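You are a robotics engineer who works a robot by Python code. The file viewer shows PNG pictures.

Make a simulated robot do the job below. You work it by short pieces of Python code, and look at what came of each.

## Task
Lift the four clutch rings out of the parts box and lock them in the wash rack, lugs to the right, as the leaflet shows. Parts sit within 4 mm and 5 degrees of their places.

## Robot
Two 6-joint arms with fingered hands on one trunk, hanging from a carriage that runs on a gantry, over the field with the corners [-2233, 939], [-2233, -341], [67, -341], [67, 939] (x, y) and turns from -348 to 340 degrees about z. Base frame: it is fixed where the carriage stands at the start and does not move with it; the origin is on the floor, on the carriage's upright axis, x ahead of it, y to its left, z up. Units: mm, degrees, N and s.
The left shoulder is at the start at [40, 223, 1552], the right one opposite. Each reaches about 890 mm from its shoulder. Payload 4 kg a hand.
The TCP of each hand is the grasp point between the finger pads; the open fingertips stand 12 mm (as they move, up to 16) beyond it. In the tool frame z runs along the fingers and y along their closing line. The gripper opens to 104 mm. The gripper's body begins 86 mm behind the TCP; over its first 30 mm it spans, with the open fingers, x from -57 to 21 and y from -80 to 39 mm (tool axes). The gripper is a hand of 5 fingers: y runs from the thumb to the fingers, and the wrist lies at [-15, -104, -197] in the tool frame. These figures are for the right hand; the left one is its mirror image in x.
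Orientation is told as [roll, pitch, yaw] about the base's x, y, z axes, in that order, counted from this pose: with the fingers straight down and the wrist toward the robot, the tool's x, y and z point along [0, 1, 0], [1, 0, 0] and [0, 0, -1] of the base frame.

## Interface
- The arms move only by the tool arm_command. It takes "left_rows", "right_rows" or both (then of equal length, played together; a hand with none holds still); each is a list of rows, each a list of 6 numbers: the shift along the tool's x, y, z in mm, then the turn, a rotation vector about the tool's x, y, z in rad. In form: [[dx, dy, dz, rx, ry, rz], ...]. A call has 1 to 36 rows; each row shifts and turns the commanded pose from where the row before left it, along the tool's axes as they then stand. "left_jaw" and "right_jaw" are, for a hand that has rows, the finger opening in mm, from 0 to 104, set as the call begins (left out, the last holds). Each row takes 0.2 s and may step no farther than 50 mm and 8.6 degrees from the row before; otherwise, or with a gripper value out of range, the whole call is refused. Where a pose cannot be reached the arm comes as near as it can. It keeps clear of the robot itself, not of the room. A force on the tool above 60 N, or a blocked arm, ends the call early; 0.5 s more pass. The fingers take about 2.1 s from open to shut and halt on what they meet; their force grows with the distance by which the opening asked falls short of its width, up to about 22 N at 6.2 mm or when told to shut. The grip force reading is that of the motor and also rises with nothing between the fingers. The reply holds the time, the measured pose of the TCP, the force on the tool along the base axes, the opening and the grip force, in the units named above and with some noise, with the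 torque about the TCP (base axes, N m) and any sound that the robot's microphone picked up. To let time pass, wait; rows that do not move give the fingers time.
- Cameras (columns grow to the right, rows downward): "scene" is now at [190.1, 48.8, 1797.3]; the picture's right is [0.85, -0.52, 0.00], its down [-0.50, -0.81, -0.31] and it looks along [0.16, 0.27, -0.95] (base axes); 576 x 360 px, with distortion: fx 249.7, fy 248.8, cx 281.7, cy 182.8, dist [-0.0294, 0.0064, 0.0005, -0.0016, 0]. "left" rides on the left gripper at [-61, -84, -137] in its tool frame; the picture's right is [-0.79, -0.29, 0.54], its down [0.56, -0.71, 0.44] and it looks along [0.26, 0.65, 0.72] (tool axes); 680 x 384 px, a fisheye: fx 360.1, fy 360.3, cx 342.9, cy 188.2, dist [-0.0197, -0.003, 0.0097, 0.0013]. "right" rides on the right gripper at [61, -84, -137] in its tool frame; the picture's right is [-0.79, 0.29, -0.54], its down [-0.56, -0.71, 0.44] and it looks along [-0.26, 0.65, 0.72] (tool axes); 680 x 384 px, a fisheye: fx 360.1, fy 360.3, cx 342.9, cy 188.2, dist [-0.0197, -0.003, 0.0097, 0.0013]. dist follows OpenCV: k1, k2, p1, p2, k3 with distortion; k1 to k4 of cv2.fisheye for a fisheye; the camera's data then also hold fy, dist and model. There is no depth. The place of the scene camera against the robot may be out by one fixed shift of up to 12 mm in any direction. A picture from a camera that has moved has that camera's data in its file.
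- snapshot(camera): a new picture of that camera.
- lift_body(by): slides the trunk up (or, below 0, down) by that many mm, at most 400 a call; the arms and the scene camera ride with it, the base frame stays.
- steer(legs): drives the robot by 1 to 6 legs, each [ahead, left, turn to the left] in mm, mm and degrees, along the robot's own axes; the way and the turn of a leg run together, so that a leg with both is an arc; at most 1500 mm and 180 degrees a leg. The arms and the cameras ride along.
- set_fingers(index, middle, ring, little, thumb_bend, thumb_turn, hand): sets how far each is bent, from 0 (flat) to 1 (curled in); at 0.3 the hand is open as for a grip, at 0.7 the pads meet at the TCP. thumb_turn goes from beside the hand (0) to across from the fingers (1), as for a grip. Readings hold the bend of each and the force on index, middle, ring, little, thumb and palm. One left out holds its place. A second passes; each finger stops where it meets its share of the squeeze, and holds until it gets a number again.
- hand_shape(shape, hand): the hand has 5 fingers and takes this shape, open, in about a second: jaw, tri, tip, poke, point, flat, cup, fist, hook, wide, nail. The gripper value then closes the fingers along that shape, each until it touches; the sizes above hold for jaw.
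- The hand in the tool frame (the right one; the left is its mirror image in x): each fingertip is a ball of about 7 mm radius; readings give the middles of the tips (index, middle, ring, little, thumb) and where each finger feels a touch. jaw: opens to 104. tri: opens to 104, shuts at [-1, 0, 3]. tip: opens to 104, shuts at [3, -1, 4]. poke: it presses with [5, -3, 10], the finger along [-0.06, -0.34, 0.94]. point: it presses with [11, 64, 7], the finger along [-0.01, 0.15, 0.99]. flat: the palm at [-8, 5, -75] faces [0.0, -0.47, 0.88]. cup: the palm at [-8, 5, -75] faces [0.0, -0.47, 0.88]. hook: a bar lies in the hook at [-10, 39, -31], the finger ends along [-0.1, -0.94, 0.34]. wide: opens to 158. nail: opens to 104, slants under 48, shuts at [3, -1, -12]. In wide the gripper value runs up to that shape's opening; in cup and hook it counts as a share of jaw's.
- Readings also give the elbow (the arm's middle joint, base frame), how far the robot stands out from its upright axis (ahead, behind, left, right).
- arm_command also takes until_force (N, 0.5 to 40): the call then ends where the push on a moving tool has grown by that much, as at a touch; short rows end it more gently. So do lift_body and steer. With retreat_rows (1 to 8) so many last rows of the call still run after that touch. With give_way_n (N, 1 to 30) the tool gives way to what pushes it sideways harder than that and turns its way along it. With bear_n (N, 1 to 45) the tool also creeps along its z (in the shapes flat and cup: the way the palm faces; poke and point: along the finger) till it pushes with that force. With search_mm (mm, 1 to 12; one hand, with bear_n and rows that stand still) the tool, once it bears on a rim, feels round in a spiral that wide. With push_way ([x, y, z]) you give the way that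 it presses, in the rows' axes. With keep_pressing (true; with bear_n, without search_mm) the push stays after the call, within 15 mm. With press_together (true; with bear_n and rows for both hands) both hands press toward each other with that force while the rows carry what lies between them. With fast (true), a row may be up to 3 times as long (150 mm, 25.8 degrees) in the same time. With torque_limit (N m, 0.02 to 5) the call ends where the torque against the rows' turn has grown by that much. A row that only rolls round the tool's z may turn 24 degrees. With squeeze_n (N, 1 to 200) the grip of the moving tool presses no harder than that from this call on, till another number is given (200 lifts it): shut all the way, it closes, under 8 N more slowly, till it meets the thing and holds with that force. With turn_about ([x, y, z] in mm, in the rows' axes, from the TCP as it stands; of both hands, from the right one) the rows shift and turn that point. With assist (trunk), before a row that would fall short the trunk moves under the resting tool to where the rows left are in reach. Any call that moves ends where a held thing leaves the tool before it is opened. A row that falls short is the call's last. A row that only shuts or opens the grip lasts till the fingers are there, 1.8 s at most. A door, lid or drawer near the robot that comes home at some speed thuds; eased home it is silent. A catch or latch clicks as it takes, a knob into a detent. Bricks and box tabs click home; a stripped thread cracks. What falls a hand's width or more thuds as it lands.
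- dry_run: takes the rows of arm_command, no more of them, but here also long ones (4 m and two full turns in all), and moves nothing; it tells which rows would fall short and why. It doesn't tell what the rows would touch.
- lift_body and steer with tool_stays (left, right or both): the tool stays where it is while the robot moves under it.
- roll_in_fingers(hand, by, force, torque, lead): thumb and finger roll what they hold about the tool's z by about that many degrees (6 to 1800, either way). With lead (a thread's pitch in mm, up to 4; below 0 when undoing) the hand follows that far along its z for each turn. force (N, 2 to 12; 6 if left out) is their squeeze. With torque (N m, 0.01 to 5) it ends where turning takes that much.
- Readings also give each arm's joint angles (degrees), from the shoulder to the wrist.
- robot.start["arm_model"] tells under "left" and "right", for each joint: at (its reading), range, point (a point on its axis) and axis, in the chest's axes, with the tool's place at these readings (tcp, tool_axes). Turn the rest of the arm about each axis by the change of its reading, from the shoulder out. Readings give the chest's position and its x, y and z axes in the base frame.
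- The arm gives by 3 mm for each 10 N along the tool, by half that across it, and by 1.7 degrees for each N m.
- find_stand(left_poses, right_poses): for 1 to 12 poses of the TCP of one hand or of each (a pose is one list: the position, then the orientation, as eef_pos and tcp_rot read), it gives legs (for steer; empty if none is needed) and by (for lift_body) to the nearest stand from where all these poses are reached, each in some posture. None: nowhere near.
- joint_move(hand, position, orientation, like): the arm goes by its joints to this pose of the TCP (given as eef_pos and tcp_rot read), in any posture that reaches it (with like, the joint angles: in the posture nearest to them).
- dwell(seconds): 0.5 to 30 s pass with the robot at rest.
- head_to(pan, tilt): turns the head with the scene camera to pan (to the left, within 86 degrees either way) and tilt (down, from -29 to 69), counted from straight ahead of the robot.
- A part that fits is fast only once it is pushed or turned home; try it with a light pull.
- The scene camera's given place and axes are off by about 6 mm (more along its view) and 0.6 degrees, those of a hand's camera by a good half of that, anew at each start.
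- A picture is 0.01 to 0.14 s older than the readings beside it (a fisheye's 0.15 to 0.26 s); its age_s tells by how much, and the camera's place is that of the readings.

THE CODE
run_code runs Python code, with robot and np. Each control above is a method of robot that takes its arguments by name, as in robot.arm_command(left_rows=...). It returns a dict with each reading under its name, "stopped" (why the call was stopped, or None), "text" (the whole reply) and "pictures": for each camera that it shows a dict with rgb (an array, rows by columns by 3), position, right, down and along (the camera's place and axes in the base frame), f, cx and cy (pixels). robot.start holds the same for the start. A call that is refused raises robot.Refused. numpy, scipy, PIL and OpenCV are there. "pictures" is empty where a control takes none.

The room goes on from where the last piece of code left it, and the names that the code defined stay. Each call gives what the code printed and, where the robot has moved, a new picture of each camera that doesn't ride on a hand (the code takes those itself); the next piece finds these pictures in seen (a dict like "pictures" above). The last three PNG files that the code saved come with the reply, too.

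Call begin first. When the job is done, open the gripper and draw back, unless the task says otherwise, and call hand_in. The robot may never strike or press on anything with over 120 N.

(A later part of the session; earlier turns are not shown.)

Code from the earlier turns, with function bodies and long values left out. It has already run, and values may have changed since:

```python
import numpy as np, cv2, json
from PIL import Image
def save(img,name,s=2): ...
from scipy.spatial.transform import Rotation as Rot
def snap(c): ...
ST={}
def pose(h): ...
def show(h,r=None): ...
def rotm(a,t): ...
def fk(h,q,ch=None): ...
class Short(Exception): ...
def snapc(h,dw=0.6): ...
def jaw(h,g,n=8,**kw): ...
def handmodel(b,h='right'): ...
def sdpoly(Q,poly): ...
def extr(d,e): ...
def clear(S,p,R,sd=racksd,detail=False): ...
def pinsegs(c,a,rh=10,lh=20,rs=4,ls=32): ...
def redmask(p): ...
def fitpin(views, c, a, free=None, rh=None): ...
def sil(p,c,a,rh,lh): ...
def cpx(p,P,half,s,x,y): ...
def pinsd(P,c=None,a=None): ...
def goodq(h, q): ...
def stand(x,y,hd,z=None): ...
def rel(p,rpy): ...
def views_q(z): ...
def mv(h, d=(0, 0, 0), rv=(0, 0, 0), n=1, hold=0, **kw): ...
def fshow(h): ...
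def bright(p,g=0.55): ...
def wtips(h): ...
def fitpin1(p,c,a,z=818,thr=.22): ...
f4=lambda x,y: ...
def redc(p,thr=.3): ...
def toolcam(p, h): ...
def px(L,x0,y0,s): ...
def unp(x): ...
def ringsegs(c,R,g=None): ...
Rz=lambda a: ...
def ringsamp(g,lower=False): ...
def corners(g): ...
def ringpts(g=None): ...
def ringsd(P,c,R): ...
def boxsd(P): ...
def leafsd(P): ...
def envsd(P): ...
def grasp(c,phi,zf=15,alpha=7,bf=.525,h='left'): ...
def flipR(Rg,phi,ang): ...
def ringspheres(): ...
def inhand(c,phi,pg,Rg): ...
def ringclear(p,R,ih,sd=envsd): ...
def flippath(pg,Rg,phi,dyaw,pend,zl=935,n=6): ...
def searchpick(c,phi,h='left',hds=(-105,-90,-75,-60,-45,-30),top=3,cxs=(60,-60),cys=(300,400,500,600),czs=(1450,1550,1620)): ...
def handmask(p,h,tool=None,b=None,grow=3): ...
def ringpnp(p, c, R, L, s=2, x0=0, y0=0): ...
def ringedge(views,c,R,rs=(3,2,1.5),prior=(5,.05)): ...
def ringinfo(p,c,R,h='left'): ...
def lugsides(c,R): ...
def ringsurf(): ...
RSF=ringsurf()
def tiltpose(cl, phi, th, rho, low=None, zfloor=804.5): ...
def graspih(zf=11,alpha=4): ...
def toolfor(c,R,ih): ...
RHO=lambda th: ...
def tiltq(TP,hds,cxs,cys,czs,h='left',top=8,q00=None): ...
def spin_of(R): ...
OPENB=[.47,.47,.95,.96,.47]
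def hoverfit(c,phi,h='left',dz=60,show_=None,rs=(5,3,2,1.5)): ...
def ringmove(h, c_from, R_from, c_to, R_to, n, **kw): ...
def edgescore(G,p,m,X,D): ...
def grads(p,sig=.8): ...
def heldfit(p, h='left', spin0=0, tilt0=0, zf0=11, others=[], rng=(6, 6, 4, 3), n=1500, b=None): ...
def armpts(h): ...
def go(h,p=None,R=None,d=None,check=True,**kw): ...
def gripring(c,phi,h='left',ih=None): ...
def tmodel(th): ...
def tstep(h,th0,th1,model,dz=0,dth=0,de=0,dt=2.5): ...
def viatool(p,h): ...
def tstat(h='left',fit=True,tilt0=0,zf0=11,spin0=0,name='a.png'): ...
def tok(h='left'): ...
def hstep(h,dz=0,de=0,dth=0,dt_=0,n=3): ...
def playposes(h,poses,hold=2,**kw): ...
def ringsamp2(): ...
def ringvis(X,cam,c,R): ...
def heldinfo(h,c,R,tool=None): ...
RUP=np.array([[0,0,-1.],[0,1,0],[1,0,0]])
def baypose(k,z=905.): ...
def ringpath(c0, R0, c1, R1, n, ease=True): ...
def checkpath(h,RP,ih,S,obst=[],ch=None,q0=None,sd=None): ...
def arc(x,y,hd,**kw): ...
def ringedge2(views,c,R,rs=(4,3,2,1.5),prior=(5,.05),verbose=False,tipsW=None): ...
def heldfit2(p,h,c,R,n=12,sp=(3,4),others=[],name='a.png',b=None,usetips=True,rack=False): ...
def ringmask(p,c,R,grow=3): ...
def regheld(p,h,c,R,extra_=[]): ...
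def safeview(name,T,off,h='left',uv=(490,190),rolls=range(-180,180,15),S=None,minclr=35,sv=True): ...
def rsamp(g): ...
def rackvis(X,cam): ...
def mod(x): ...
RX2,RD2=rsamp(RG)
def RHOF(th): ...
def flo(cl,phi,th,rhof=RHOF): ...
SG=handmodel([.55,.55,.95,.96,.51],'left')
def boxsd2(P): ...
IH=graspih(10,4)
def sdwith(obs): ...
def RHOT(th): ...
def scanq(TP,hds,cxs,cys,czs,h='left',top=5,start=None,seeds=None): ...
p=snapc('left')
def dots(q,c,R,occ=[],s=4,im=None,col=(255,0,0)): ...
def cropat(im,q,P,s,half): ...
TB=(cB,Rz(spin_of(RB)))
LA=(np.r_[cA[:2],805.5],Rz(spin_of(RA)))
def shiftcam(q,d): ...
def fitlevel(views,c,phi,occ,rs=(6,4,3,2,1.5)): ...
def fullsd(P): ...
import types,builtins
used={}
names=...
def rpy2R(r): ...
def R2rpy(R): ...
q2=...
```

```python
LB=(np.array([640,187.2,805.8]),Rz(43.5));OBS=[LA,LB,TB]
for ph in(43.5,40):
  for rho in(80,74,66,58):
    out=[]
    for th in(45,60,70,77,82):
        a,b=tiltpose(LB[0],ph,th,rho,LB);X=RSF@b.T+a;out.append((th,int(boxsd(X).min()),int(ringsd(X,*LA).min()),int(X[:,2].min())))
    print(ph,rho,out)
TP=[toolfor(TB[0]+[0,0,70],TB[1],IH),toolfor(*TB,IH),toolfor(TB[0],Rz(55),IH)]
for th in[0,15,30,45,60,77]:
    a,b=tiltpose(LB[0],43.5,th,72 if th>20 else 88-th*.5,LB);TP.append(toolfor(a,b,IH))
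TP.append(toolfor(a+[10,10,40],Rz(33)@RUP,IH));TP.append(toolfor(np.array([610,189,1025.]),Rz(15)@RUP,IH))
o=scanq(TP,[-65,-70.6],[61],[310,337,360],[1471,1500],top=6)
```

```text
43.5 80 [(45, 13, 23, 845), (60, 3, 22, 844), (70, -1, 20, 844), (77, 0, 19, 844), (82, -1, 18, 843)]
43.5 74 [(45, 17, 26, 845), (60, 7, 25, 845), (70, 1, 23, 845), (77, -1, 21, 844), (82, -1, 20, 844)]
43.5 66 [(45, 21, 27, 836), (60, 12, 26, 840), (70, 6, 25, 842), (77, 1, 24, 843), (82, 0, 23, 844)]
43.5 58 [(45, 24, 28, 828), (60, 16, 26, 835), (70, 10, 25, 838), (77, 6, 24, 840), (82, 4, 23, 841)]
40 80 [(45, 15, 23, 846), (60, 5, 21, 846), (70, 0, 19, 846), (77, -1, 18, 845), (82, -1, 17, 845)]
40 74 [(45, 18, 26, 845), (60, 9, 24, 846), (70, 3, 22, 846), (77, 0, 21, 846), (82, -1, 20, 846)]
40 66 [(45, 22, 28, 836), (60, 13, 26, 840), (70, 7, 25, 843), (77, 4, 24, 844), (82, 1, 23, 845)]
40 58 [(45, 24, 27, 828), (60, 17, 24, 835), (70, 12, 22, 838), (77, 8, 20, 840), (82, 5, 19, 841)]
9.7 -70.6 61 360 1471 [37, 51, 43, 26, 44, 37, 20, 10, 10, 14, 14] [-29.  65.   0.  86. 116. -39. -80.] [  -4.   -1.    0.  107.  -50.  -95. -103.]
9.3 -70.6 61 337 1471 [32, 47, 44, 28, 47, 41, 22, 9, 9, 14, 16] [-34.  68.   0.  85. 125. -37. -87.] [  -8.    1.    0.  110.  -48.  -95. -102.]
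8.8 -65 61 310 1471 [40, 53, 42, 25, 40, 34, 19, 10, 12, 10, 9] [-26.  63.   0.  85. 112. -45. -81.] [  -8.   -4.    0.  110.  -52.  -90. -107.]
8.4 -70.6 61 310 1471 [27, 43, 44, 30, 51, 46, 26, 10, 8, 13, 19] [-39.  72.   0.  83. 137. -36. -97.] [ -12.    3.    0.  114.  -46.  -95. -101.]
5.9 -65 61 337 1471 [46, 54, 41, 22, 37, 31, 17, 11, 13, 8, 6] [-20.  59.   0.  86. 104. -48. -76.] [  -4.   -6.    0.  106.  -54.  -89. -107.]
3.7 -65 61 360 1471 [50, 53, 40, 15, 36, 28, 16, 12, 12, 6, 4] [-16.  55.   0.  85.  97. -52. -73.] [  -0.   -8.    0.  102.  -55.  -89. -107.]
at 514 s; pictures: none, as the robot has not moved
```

```python
print(RSF.shape)
def ringsd(P,c,R):
    L=(P-c)@R;r=np.hypot(L[:,0],L[:,1]);Q=np.c_[r,L[:,2]]
    d=sdpoly(Q,[(44.2,0),(89.5,0),(89.5,9),(44.2,9)]);d=np.minimum(d,sdpoly(Q,[(44.2,0),(52,0),(49.5,19.6),(44.2,19.6)]))
    a=np.abs((np.degrees(np.arctan2(L[:,1],L[:,0]))+36)%72-36)
    return np.minimum(d,extr(sdpoly(Q,[(78,0),(89.5,0),(89.5,42.5),(78,42.5)]),r*np.sin(np.radians(a-14.6))))
def mksurf():
    X=[]
    def cir(r,z,ang): a=np.radians(ang);X.append(np.c_[r*np.cos(a),r*np.sin(a),z+0*a])
    al=np.arange(0,360,2.)
    cir(89.5,0,al);cir(89.5,9,al);cir(44.2,0,al[::3]);cir(44.2,19.6,al[::2]);cir(49.5,19.6,al[::2]);cir(67,0,al[::3])
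    for k in range(5):
        a=72*k+np.linspace(-14.6,14.6,15)
        cir(89.5,42.5,a);cir(78,42.5,a)
        for z in(18,26,34): cir(89.5,z,a[::2])
        for r in(81,84,87): cir(r,42.5,a[[0,-1]])
        for z in(13,22,30,38): cir(89.5,z,a[[0,-1]]);cir(78,z,a[[0,-1]])
    return np.concatenate(X)
RSF=mksurf()
def tiltpose(cl,phi,th,rho,low=None,zfloor=805.5):
    e=np.array([np.cos(np.radians(phi)),np.sin(np.radians(phi)),0]);R=Rot.from_rotvec(np.radians(th)*np.array([e[1],-e[0],0])).as_matrix()@Rz(phi)
    c=np.r_[(cl-e*rho)[:2],0]+R[:,0]*89.5;X=RSF@R.T+c
    if low is None: return c+[0,0,zfloor-X[:,2].min()],R
    Y=RSF@low[1].T+low[0];z_=low[0][2]+50
    for i in range(80):
        d=min(ringsd(X+[0,0,z_],*low).min(),ringsd(Y,c+[0,0,z_],R).min())
        if d<.05: break
        z_-=max(d,.15)
    return c+[0,0,z_],R
e_=np.array([np.cos(np.radians(43.5)),np.sin(np.radians(43.5)),0])
for th in(10,15,20,25,30,40,50,60,70,78):
    out=[]
    for rho in(78,74,70,66,62,58,54,50,45,40):
        a,b=tiltpose(LB[0],43.5,th,rho,LB);X=RSF@b.T+a;out.append('%d/%2d'%((a-b[:,0]*89.5)[2],min(boxsd(X[X[:,2]>850]).min(),clear(SG,*toolfor(a,b,IH),boxsd))))
    print(th,' '.join(out))
```

```text
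(1160, 3)
10 847/19 845/15 835/11 835/ 8 836/ 5 837/ 2 837/ 0 838/-1 839/-1 840/-1
15 846/23 843/19 834/15 829/11 830/ 8 831/ 6 832/ 3 833/ 0 835/-1 836/-1
20 846/27 842/24 836/20 825/15 823/12 825/10 826/ 7 828/ 4 830/ 1 831/-1
25 846/27 842/29 837/26 828/21 820/17 821/14 823/12 825/ 9 825/ 6 827/ 2
30 845/24 841/26 836/28 830/28 823/24 820/20 822/18 825/15 825/12 823/ 8
40 844/18 842/20 837/22 832/24 828/26 823/28 821/30 824/29 825/25 823/21
50 844/11 843/14 839/16 836/18 832/20 829/22 826/24 824/27 825/31 822/34
60 843/ 5 843/ 7 841/10 838/12 835/14 833/16 831/19 828/21 826/24 823/27
70 843/-1 843/ 1 842/ 3 840/ 6 838/ 8 836/11 835/13 833/16 832/19 830/22
78 843/-1 843/-1 842/-1 842/ 1 839/ 3 838/ 6 838/ 9 837/11 836/14 835/18
at 514 s; pictures: none, as the robot has not moved
```

```python
def lfit(h,c,phi,name=None,occ=[],dw=.6,rs=(6,4,3,2,1.5)):
    p=snapc(h,dw);m=handmask(p,h,b=OPENB)
    for o_ in occ: m&=ringmask(p,*o_)
    c2,R2,sc=ringedge2([(p,m)],c,Rz(phi),rs=rs,prior=(6,.012));print('ring',c2.round(1),'spin',round(spin_of(R2),1),'axis',R2[:,2].round(3),sc)
    if name: Image.fromarray(dots(p,c2,R2,s=2)).save(name)
    return c2,spin_of(R2)
jaw('left',57,n=3)
pg,Rg=toolfor(*TB,IH)
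go('left',pg+[0,0,85],Rg,quiet=True);go('left',pg+[0,0,55],Rg,quiet=True)
c,ph=lfit('left',TB[0],67.3,'a.png');fshow('left')
pg,Rg=toolfor(c,Rz(ph),IH);S_=handmodel(ST['left_bend'][:5],'left')
for dz in(40,20,0): print(dz,clear(S_,pg+[0,0,dz],Rg,boxsd,True),clear(S_,pg+[0,0,dz],Rg,lambda P:ringsd(P,c,Rz(ph)),True))
```

```text
ring [639.3 189.4 847.1] spin 67.4 axis [0. 0. 1.] 146
left pos [663.6, 250.8, 915.0] rot [0.2, -4.0, -112.5] F [-0.1, -0.2, -0.4] M [-0.01, 0.01, 0.01] gap 57.1 gf 0.1 J [-30.9, 64.2, 0.0, 83.1, 120.2, -39.1, -86.1] stopped None
   ff [0.0, 0.0, 0.0, 0.0, 0.0, 0.0] tips [[-8.7, 36.4, 4.4], [10.2, 34.2, 4.0], [26.6, -6.3, -54.9], [41.0, -9.5, -61.2], [-0.1, -36.2, 3.2]]
40 {'index': 81.2, 'middle': 85.9, 'ring': 61.7, 'little': 58.6, 'thumb': 10.9, 'palm': 78.8, 'wrist': 86.7} {'index': 26.1, 'middle': 25.9, 'ring': 40.5, 'little': 52.6, 'thumb': 5.8, 'palm': 82.4, 'wrist': 114.0}
20 {'index': 66.1, 'middle': 65.9, 'ring': 52.0, 'little': 50.2, 'thumb': 7.1, 'palm': 59.7, 'wrist': 66.8} {'index': 9.2, 'middle': 9.1, 'ring': 20.8, 'little': 34.4, 'thumb': 5.1, 'palm': 62.9, 'wrist': 95.1}
0 {'index': 46.1, 'middle': 45.9, 'ring': 48.3, 'little': 46.2, 'thumb': 3.5, 'palm': 40.5, 'wrist': 46.8} {'index': 5.0, 'middle': 5.1, 'ring': 2.4, 'little': 18.9, 'thumb': 5.1, 'palm': 43.9, 'wrist': 76.6}
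at 518 s; pictures: scene, a.png
```

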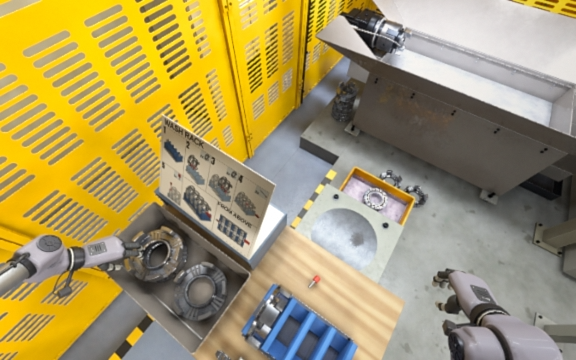

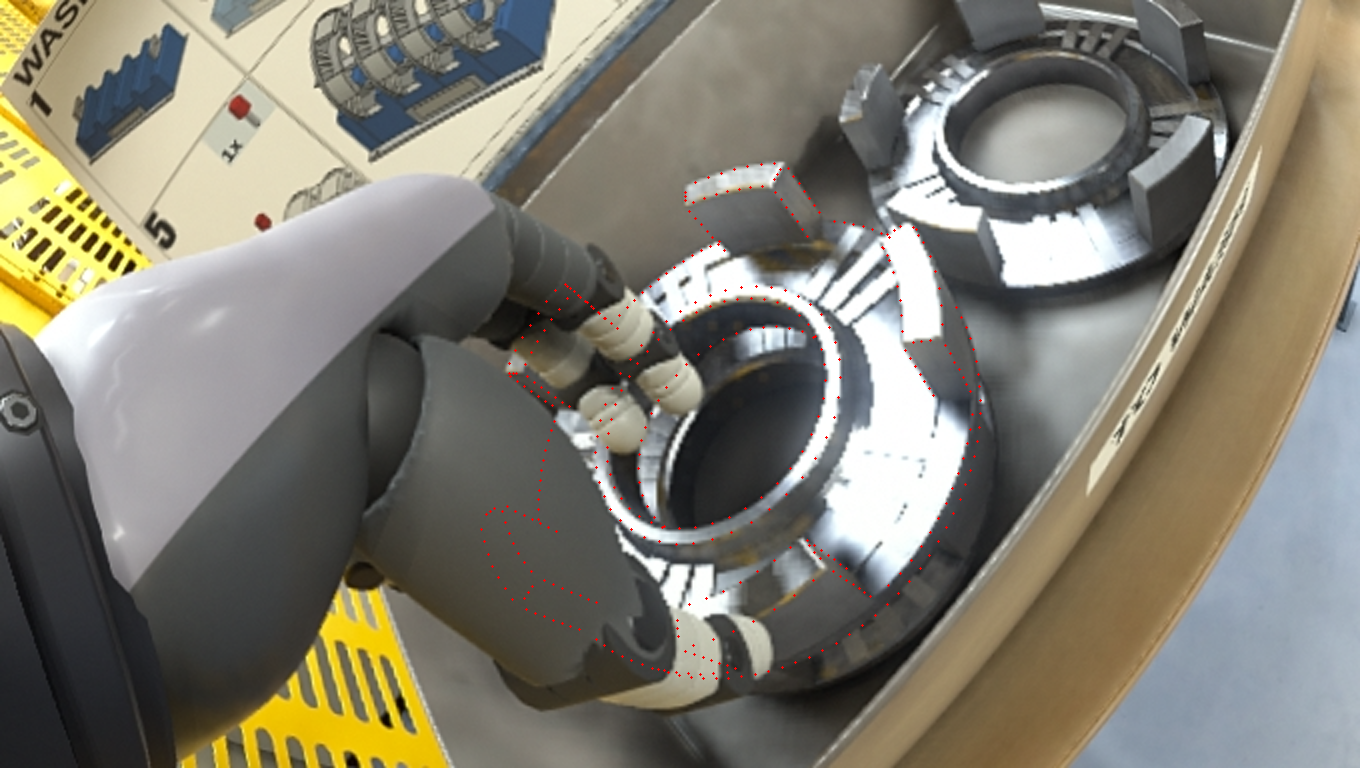

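```python
def gripring2(c,ph,h='left',occ=[]):
    pg,Rg=toolfor(c,Rz(ph),IH);r=go(h,pg+[0,0,9],Rg,step=5,until_force=4,quiet=True)
    if r['stopped']: print(r['stopped']);fshow(h);raise Short()
    c2,p2=lfit(h,c,ph,dw=.5,occ=occ,rs=(5,4,3,2,1.5));dz=np.clip(c2[2]-c[2],-1.5,1.5)
    if np.abs(c2-c)[:2].max()>4: print('fit jumped');c2,p2=c,ph
    c2=np.r_[c2[:2],c[2]+dz];pg,Rg=toolfor(c2,Rz(p2),IH);r=go(h,pg,Rg,step=2,until_force=4,quiet=True);print(r['stopped'],ST[h+'_finger forces'])
    if r['stopped']: fshow(h);raise Short()
    jaw(h,0,n=8);fshow(h);return c2,Rz(p2)
c,R=gripring2(np.r_[c[:2],848.],ph)
p=snapc('left',.3);c,R=heldfit2(p,'left',c,R,n=4,usetips=False)
```

```text
ring [639.2 190.5 847.5] spin 67.3 axis [-0.  0.  1.] 143
None [0.0, 0.0, 0.0, 0.1, 0.0, 0.0]
left pos [663.8, 252.5, 859.0] rot [-0.6, -4.1, -112.8] F [-1.6, 0.4, 0.5] M [0.04, -0.02, 0.08] gap 38.8 gf 21.4 J [-18.7, 51.8, 0.0, 69.7, 109.0, -49.3, -90.5] stopped None
   ff [11.3, 11.0, 0.0, 0.0, 21.2, 0.0] tips [[-7.8, 28.1, 3.5], [10.3, 27.7, 4.3], [27.3, -3.9, -65.7], [42.9, -7.4, -70.9], [-0.1, -28.0, 2.6]]
Traceback (most recent call last):
  File "code127", line 10, in <module>
    p=snapc('left',.3);c,R=heldfit2(p,'left',c,R,n=4,usetips=False)
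  File "code26", line 6, in snapc
    if dw: upd(robot.dwell(seconds=dw))
               ~~~~~~~~~~~^^^^^^^^^^^^
Refused: 0.3 is not a number from 0.5 to 30
at 526 s; pictures: scene
```

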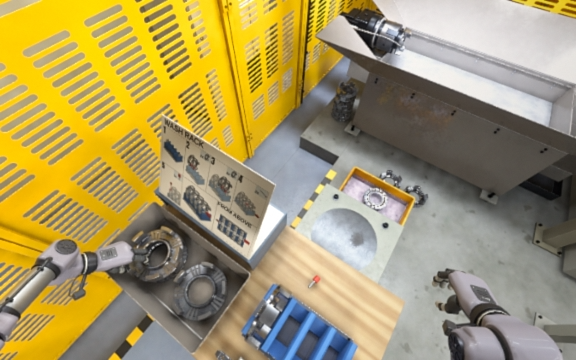

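```python
c0,R0s=c.copy(),R.copy()
ringmove('left',c0,R0s,np.r_[LB[0][:2],c0[2]+1.5],Rz(41.5),12);fshow('left')
jaw('left',57,n=6);fshow('left')
c,ph=lfit('left',np.r_[LB[0][:2],848],43.5,'a.png',rs=(8,6,4,3,2,1.5))
```

```text
left pos [688.1, 231.4, 860.7] rot [-0.5, -4.1, -138.0] F [2.6, 0.2, 0.2] M [0.1, -0.01, 0.42] gap 37.2 gf 21.2 J [9.5, 44.6, 0.0, 41.2, 90.1, -79.8, -115.6] stopped None
   ff [13.6, 8.3, 0.0, 0.0, 21.2, 0.0] tips [[-8.0, 28.8, 4.1], [9.7, 25.3, 3.2], [27.3, -3.9, -65.7], [42.9, -7.4, -70.9], [0.7, -27.8, 3.9]]
left pos [688.0, 231.3, 861.0] rot [-0.4, -4.0, -138.6] F [0.1, 0.2, 0.0] M [-0.01, 0.01, 0.01] gap 57.2 gf 0.1 J [9.5, 44.6, 0.0, 41.4, 90.0, -80.2, -115.9] stopped None
   ff [0.0, 0.0, 0.0, 0.0, 0.0, 0.0] tips [[-8.9, 36.7, 3.3], [9.9, 35.4, 4.2], [26.6, -7.2, -56.2], [42.2, -9.1, -61.4], [0.2, -36.8, 3.3]]
ring [640.2 185.3 845.9] spin 43.7 axis [-0.01  0.01  1.  ] 67
at 531 s; pictures: scene, a.png
```

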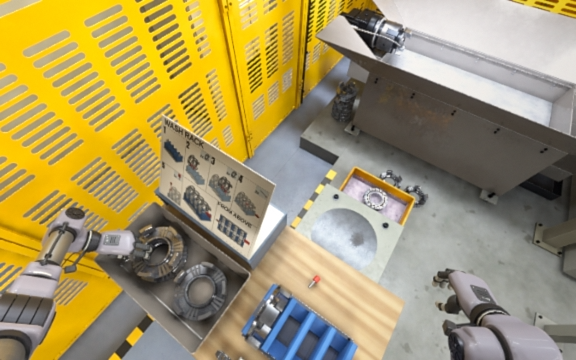

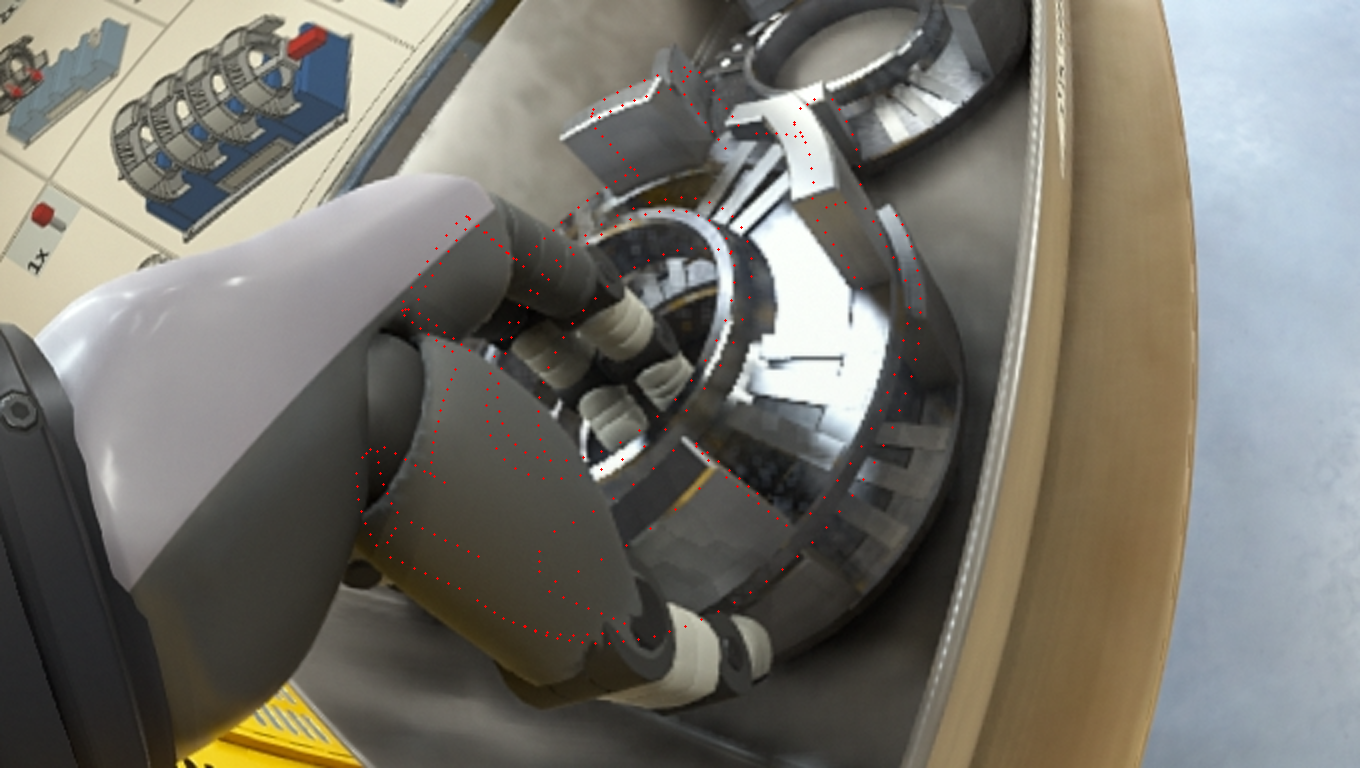

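```python
def lfit2(h,c,phi,name=None,occ=[],dw=.5,sp=(3,6),n=14,p=None):
    p=p or snapc(h,dw);m=handmask(p,h,b=OPENB);rs=np.random.RandomState(2);out=[]
    for o_ in occ: m&=ringmask(p,*o_)
    for i in range(n):
        k=i>0;out.append(ringedge2([(p,m)],c+np.r_[rs.randn(2)*sp[0]*k,0],Rz(phi+rs.randn()*sp[1]*k),rs=(7,5,3,2,1.5),prior=(6,.012*np.array([1,1,10]))))
    out.sort(key=lambda t:-t[2]);c2,R2,sc=out[0];print('ring',c2.round(1),'spin',round(spin_of(R2),1),'axis',R2[:,2].round(3),[int(o[2]) for o in out[:5]])
    if name: Image.fromarray(dots(p,c2,R2,s=2)).save(name)
    return c2,spin_of(R2)
c,ph=lfit2('left',np.array([638,185,848.]),50,'a.png')
```

```text
ring [634.6 182.5 843.4] spin 55.3 axis [-0.01  0.    1.  ] [76, 71, 70, 68, 68]
at 532 s; pictures: scene, a.png
```

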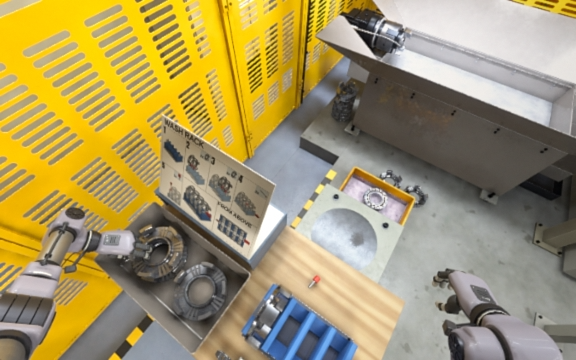

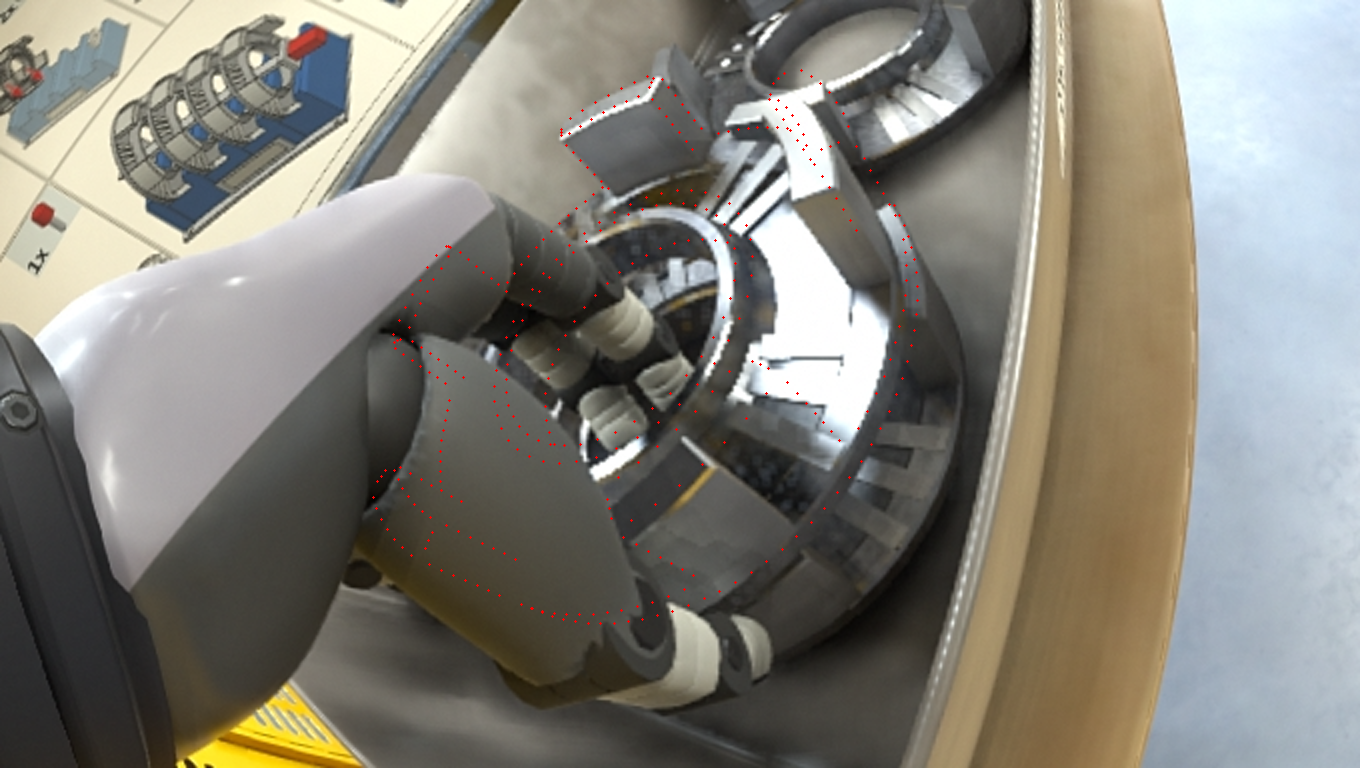

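```python
def lfit2(h,c,phi,name=None,occ=[],dw=.5,rng=(9,14),p=None):
    p=p or snapc(h,dw);m=handmask(p,h,b=OPENB);G=grads(p,1.2);cand=[]
    for o_ in occ: m&=ringmask(p,*o_)
    for s_ in np.arange(-rng[1],rng[1]+.1,1.5):
        R_=Rz(phi+s_);v=ringvis(RX2@R_.T+c,np.array(p['position']),c,R_);X=RX2[v]@R_.T+c;D=RD2[v]@R_.T
        for dx in np.arange(-rng[0],rng[0]+.1,1.5):
            for dy in np.arange(-rng[0],rng[0]+.1,1.5): cand.append((edgescore(G,p,m,X+[dx,dy,0],D),c+[dx,dy,0],R_))
    cand.sort(key=lambda t:-t[0]);out=[ringedge2([(p,m)],a,b,rs=(3,2,1.5),prior=(3,.012*np.array([1,1,4]))) for s_,a,b in cand[:5]]
    out.sort(key=lambda t:-t[2]);c2,R2,sc=out[0];print('ring',c2.round(1),'spin',round(spin_of(R2),1),'axis',R2[:,2].round(3),[int(o[2]) for o in out[:5]])
    if name: Image.fromarray(dots(p,c2,R2,s=2)).save(name)
    return c2,spin_of(R2)
p=snapc('left',0);c,ph=lfit2('left',np.array([640,186,848.]),47,'a.png',p=p)
```

```text
ring [645.9 183.3 847.8] spin 48.4 axis [-0.   -0.01  1.  ] [115, 111, 110, 103, 102]
at 532 s; pictures: a.png
```

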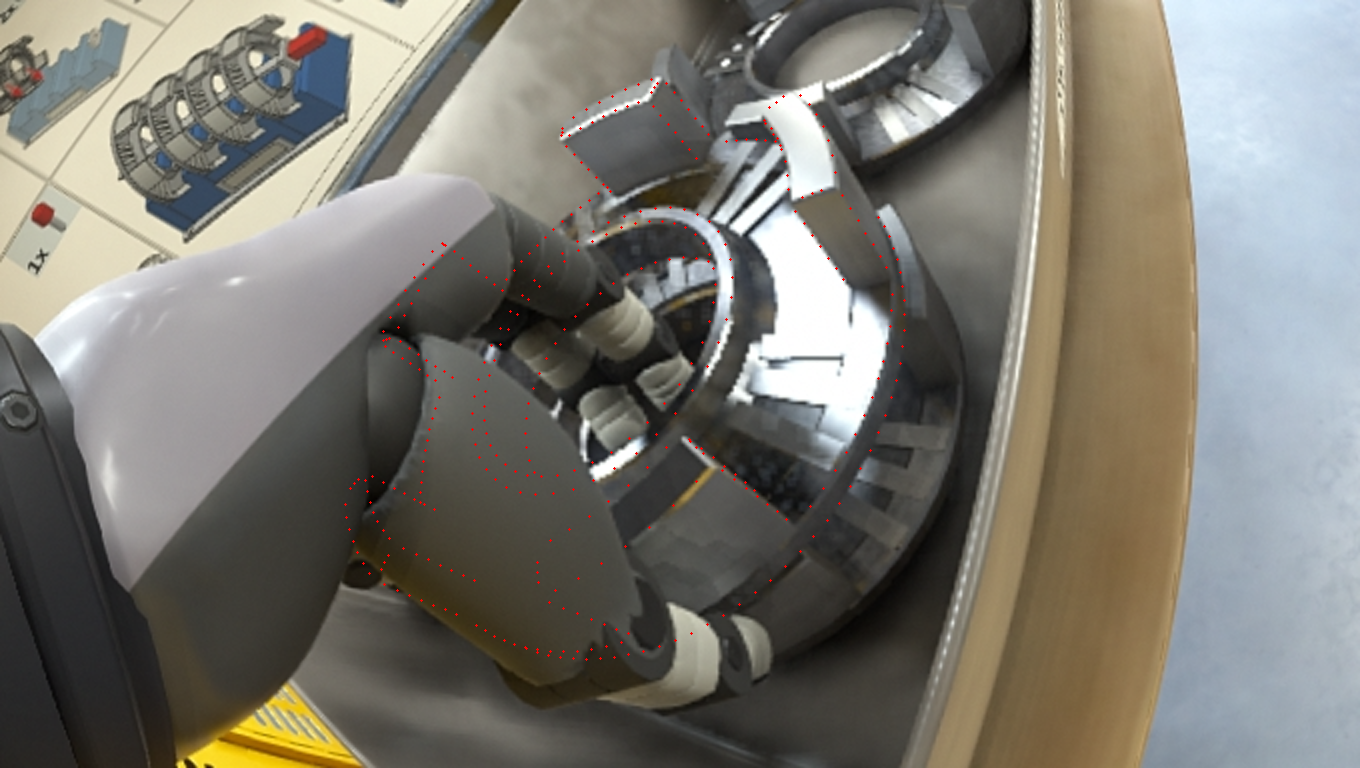

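```python
pg,Rg=toolfor(c,Rz(ph),IH);go('left',pg,Rg,step=2,quiet=True);jaw('left',0,n=8);fshow('left')
tgt=toolfor(np.r_[LB[0][:2],c[2]],Rz(43.5),IH)
mv('left',tgt[0]-pg+[0,0,1],rv=(0,0,43.5-ph-3),n=6,hold=1);fshow('left')
c,ph=lfit2('left',np.array([642,186,848.]),45,'a.png',rng=(6,6))
```

```text
left pos [688.8, 233.9, 859.4] rot [0.0, -3.8, -131.6] F [-2.6, -1.7, 0.0] M [0.01, -0.03, 0.05] gap 39.4 gf 22.0 J [3.3, 46.3, 0.0, 47.6, 95.7, -73.7, -109.4] stopped None
   ff [12.4, 10.4, 0.0, 0.1, 20.5, 0.0] tips [[-7.7, 29.2, 3.8], [9.4, 29.2, 4.0], [26.8, -4.9, -64.8], [42.9, -8.2, -70.9], [0.1, -26.1, 3.4]]
left pos [690.0, 233.4, 859.7] rot [0.2, -3.9, -138.6] F [1.4, -2.3, -0.4] M [0.06, -0.05, 0.43] gap 38.3 gf 22.2 J [8.7, 44.8, 0.0, 42.0, 90.5, -79.4, -116.2] stopped None
   ff [16.7, 7.9, 0.0, 0.0, 21.4, 0.0] tips [[-7.7, 29.2, 3.8], [11.0, 27.6, 4.1], [27.1, -4.1, -66.5], [43.3, -6.4, -70.6], [-2.1, -27.8, 2.4]]
ring [644.4 184.1 848.3] spin 47.4 axis [-0.01 -0.01  1.  ] [124, 120, 115, 102, 98]
at 537 s; pictures: scene, a.png
```

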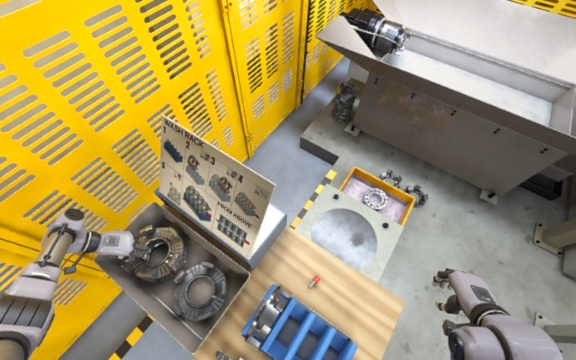

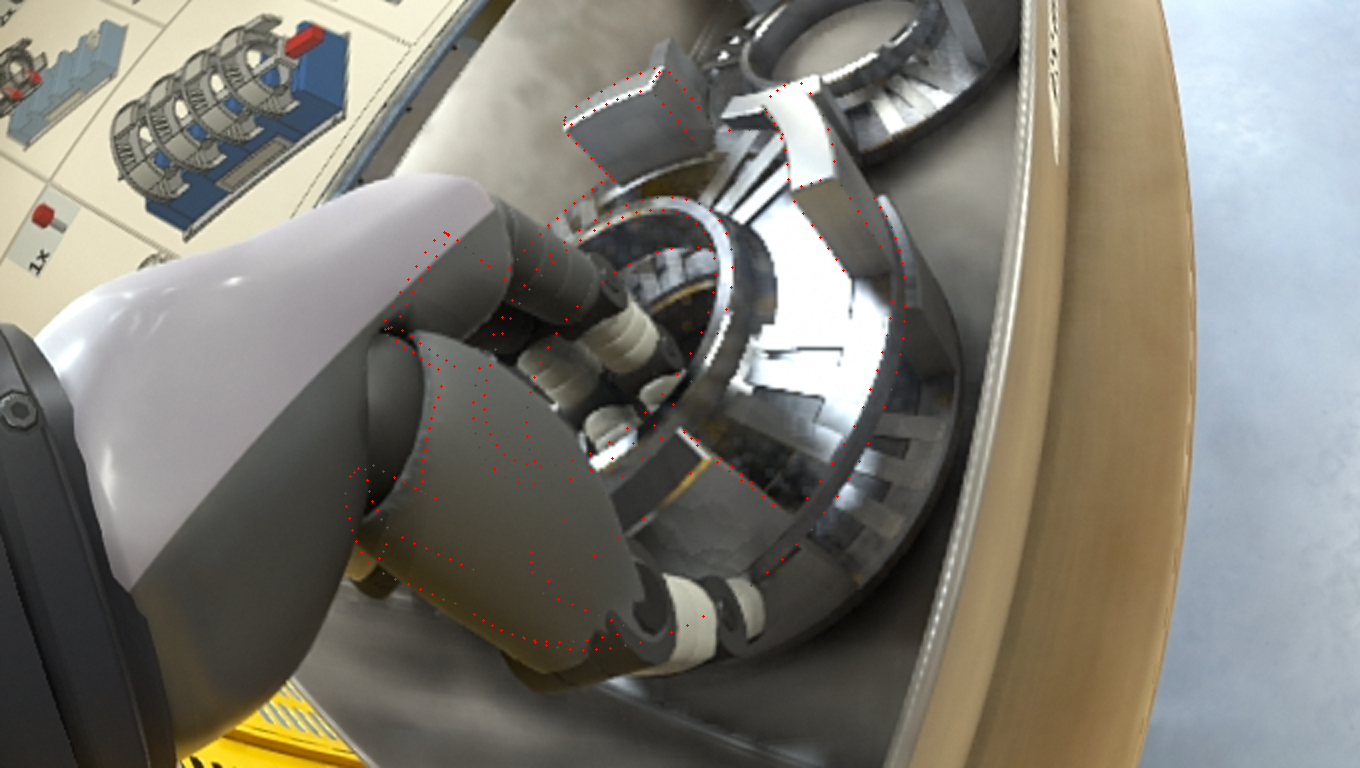

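```python
mv('left',(-.5,-.5,0),rv=(0,0,-5),n=4,hold=1);fshow('left')
c,ph=lfit2('left',np.array([641,186,848.]),44,'a.png',rng=(6,6))
far=c-Rz(ph)[:,0]*89.5-LB[0];print('far dir',np.degrees(np.arctan2(far[1],far[0]))%360,np.hypot(*far[:2]))
```

```text
left pos [688.3, 232.0, 860.9] rot [0.2, -4.1, -143.6] F [2.3, -1.7, -0.1] M [0.05, -0.12, 0.48] gap 37.8 gf 22.0 J [14.3, 43.4, 0.0, 35.3, 85.6, -83.7, -122.5] stopped None
   ff [16.0, 7.8, 0.0, 0.0, 21.9, 0.1] tips [[-8.2, 30.4, 3.4], [11.0, 27.6, 4.1], [27.1, -4.1, -66.5], [43.3, -6.4, -70.6], [0.1, -27.1, 2.5]]
ring [638.1 187.7 846.4] spin 42.6 axis [0.01 0.   1.  ] [111, 105, 101, 98, 97]
far dir 221.60048677950138 90.5612384628118
at 539 s; pictures: scene, a.png
```

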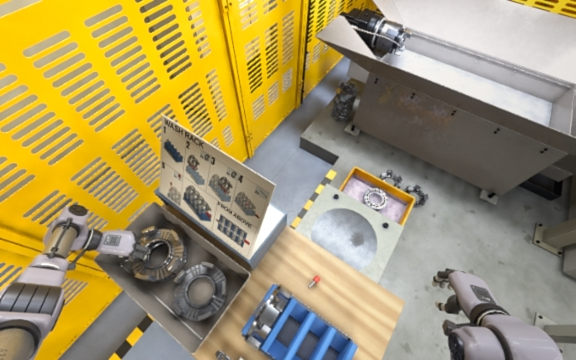

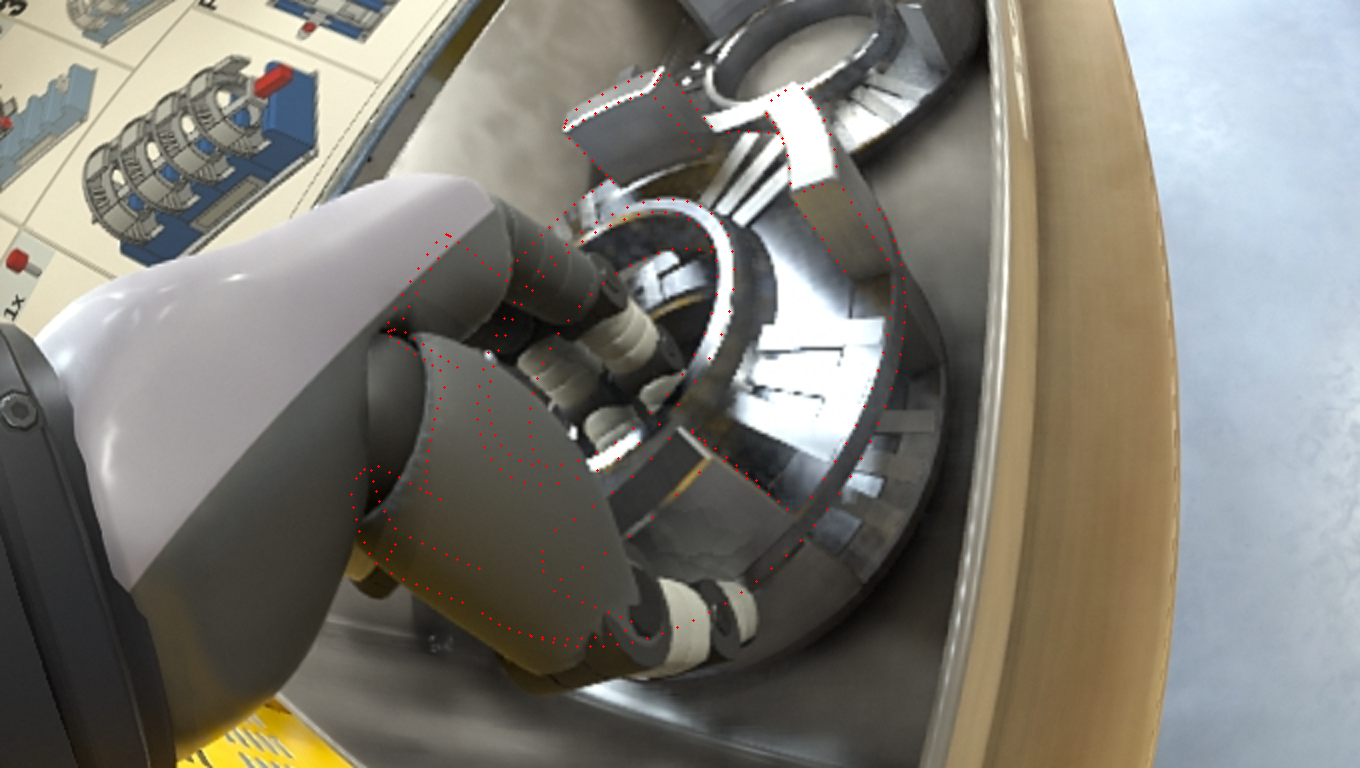

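```python
jaw('left',55,n=5)
c=np.r_[c[:2],847.5];pg,Rg=toolfor(c,Rz(ph),IH);go('left',pg,Rg,step=2,quiet=True)
c,ph=lfit2('left',c,ph,rng=(3,3));c=np.r_[c[:2],np.clip(c[2],846.5,848.5)]
pg,Rg=toolfor(c,Rz(ph),IH);go('left',pg,Rg,step=2,quiet=True);jaw('left',0,n=8);fshow('left')
PHI=ph;EAX=Rz(PHI)[:,0];TAX=np.array([EAX[1],-EAX[0],0])
LM=(LB[0]+TAX*((c-LB[0])@TAX),Rz(PHI));print(LM[0],(c-LM[0])@EAX)
rho0=89.5-(c-LM[0])@EAX
def RHO(th): return float(np.interp(th,[0,5,12,18,22,26,30,40,50,60,70,80],[rho0,87,80,74,69,64,61,56,52,49,46,44]))
_tm={}
def tmodel(th):
    k=(round(th,2),round(PHI,2))
    if k not in _tm: _tm[k]=tiltpose(LM[0],PHI,th,RHO(th),LM)
    return _tm[k]
DZ=lambda th:3*min(th/8,1)+4*np.sin(np.radians(th))**2
def tstat2(h,c,R,name='a.png',fit=True):
    F=np.array(ST[h+'_contact_force']);M=np.array(ST[h+'_moment'])
    print('  Fz',F[2],'Fe',(F@EAX).round(1),'Ft',(F@TAX).round(1),'Mt',(M@TAX).round(2),'Me',(M@EAX).round(2),'Mz',M[2],'ff',[ST[h+'_finger forces'][i] for i in(0,1,4)],'J',np.round(ST[h+'_joint angles']).tolist(),ST['stopped'])
def hfit(h,ih,name='a.png',n=8,sp=(2,3)):
    p=snapc(h,.5);P_,R_=p['tool'];c,R=heldfit2(p,h,P_+R_@ih[0],R_@ih[1],n=n,sp=sp,name=name)
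    far=c-R[:,0]*89.5;print('   far z',far[2].round(1),'rho',(-(far-LM[0])@EAX).round(1),'lat',((far-LM[0])@TAX).round(1));return c,R,(R_.T@(c-P_),R_.T@R)
TH=0
for th in(6,12,18,22,26,30):
    tstep('left',TH,th,tmodel,dz=DZ(th)-DZ(TH),dt=2);TH=th;print(th,end='');tstat2('left',c,R)
    if not tok(): break
c,R,ihB=hfit('left',IH);a,b=tmodel(TH);print('model far',(a-b[:,0]*89.5)[2],RHO(TH))
```

```text
ring [640.  188.5 848.9] spin 42.5 axis [-0.01 -0.    1.  ] [109, 108, 108, 107, 101]
left pos [686.3, 234.9, 861.4] rot [0.0, -3.8, -137.5] F [-1.8, -1.1, -0.1] M [0.0, -0.02, 0.04] gap 39.1 gf 21.5 J [6.6, 45.4, 0.0, 44.9, 91.9, -78.3, -113.8] stopped None
   ff [12.0, 11.2, 0.0, 0.0, 20.7, 0.0] tips [[-7.6, 27.5, 4.5], [10.4, 28.3, 3.7], [26.9, -5.0, -65.1], [43.1, -7.7, -71.2], [-0.2, -27.9, 3.3]]
[639.35 187.9  805.8 ] 0.9027783209828125
6  Fz -11.9 Fe -2.0 Ft 0.2 Mt 0.28 Me 0.02 Mz 0.06 ff [11.9, 10.2, 18.2] J [-3.0, 49.0, 0.0, 62.0, 90.0, -72.0, -101.0] None
12  Fz -13.3 Fe -1.2 Ft 0.1 Mt 0.26 Me 0.0 Mz 0.06 ff [13.0, 10.7, 17.9] J [-9.0, 51.0, 0.0, 73.0, 85.0, -69.0, -91.0] None
18  Fz -11.6 Fe -0.9 Ft 0.8 Mt 0.2 Me 0.04 Mz 0.16 ff [14.2, 10.1, 18.0] J [-12.0, 52.0, 0.0, 81.0, 78.0, -68.0, -82.0] None
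22  Fz -12.6 Fe 0.7 Ft 2.7 Mt 0.14 Me -0.03 Mz 0.0 ff [13.0, 10.6, 17.3] J [-12.0, 51.0, 0.0, 84.0, 72.0, -69.0, -78.0] None
26  Fz -10.3 Fe 1.6 Ft 2.5 Mt -0.08 Me 0.02 Mz 0.0 ff [12.1, 10.4, 17.3] J [-12.0, 50.0, 0.0, 85.0, 66.0, -70.0, -75.0] None
30  Fz -10.8 Fe -0.3 Ft 1.7 Mt -0.14 Me 0.02 Mz -0.01 ff [12.9, 10.9, 16.7] J [-12.0, 48.0, 0.0, 88.0, 59.0, -73.0, -71.0] None
n 132 inl 73 med 0.52
[67, 62, 61, 58, 51, 51]
centre [653.2 201.6 865. ] tilt 34.0 az 43.8 lean 1.1 rel [ 0.9 -4.2 -0.1] tips [[39.1, 8.6, 15.0], [40.1, -9.1, 14.5], [93.2, 0.3, 8.5]]
   far z 814.9 rho 54.7 lat -0.7
model far 821.6374176681355 61.0
at 553 s; pictures: scene, a.png
```

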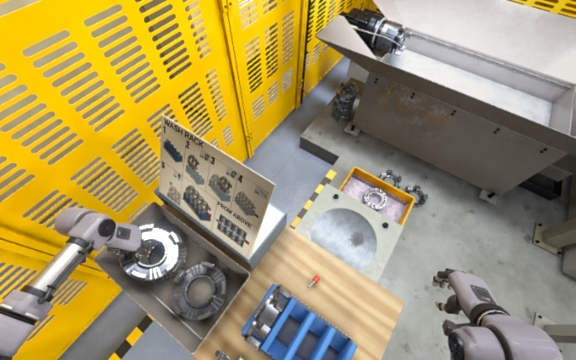

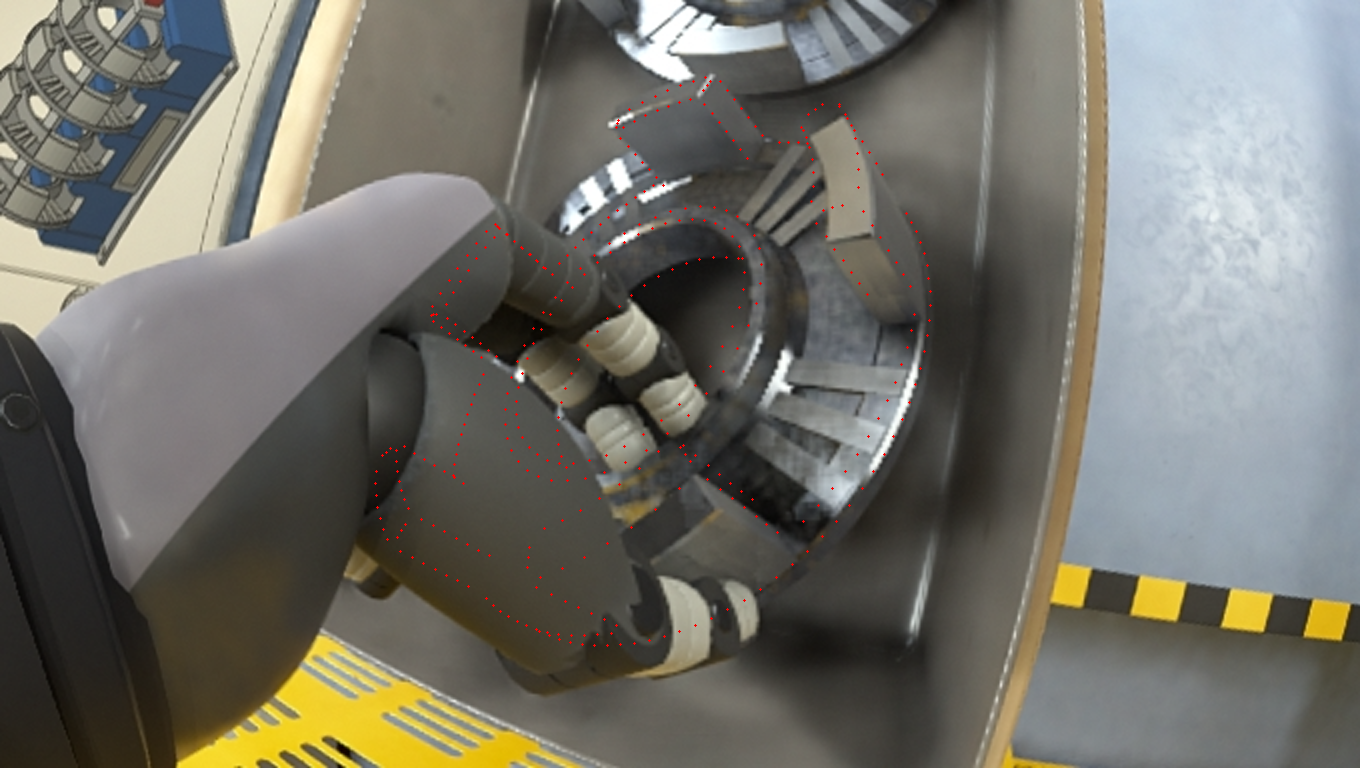

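```python
def wfit(p,h,ih=None,rng=(8,10,9,10),n=6000,name='a.png',zf0=14):
    P,Rt=p['tool'];T=np.array(ST[h+'_fingertips']);f=(T[0]+T[1])/2;m=handmask(p,h);G=grads(p,1.3);rs=np.random.RandomState(0);cand=[];Ri0=(ih or IH)[1]
    c0=P+Rt@(f-Ri0@[38.5,0,zf0]);v=ringvis(RX2@(Rt@Ri0).T+c0,np.array(p['position']),c0,Rt@Ri0);X0,D0=RX2[v],RD2[v]
    for i in range(n):
        s_,t_,z_,r_=(rs.rand(4)*2-1)*rng+[0,0,zf0,0]
        Ri=Ri0@rotm([0,0,1],np.radians(s_))@rotm([0,-1,0],np.radians(t_))@rotm([1,0,0],np.radians(r_))
        ci=f-Ri@[38.5+rs.randn()*.8,rs.randn()*2.5+np.sin(np.radians(-s_))*20,z_];c=P+Rt@ci;R=Rt@Ri;cand.append((edgescore(G,p,m,X0@R.T+c,D0@R.T),c,R))
    cand.sort(key=lambda t:-t[0]);tw=T[[0,1,4]]@Rt.T+P
    out=[ringedge2([(p,m)],a,b,rs=(4,3,2,1.5),tipsW=tw) for s_,a,b in cand[:10]];out.sort(key=lambda t:-t[2]);c,R,sc=out[0];print([int(o[2]) for o in out[:6]],end=' ');heldinfo(h,c,R,p['tool'])
    if name: Image.fromarray(dots(p,c,R,s=2)).save(name)
    return c,R
def hfit(h,ih,name='a.png',dw=.5,**kw):
    p=snapc(h,dw);P_,R_=p['tool'];c,R=wfit(p,h,ih,name=name,**kw)
    far=c-R[:,0]*89.5;print('   far z',far[2].round(1),'rho',(-(far-LM[0])@EAX).round(1),'lat',((far-LM[0])@TAX).round(1));return c,R,(R_.T@(c-P_),R_.T@R)
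c,R,ihB=hfit('left',IH,dw=0,zf0=17);fshow('left');print(ST['left_touch'])
save(snap('left')['rgb'][130:330,260:440],'b.png',5)
```

```text
[124, 121, 119, 118, 117, 115] centre [654.1 200.6 863. ] tilt 29.4 az 41.5 lean 0.0 rel [-0.4  0.4 -1. ] tips [[38.6, 10.2, 20.0], [39.9, -7.5, 19.2], [93.2, 2.9, 17.7]]
   far z 819.2 rho 58.6 lat -0.8
left pos [687.8, 234.0, 915.0] rot [0.2, 25.8, -137.4] F [1.2, -2.3, -10.9] M [-0.1, 0.12, -0.01] gap 36.6 gf 21.7 J [-12.0, 48.1, 0.0, 88.4, 59.2, -72.8, -70.9] stopped None
   ff [13.0, 11.2, 0.1, 0.0, 16.6, 0.1] tips [[-8.0, 27.9, 3.9], [9.7, 26.8, 4.5], [26.9, -5.0, -65.1], [43.1, -7.7, -70.9], [0.3, -26.6, 2.7]]
[[-9.3, 24.3, 4.3], [11.2, 23.3, 3.5], None, None, [0.3, -21.8, 3.3]]
at 553 s; pictures: a.png, b.png
```

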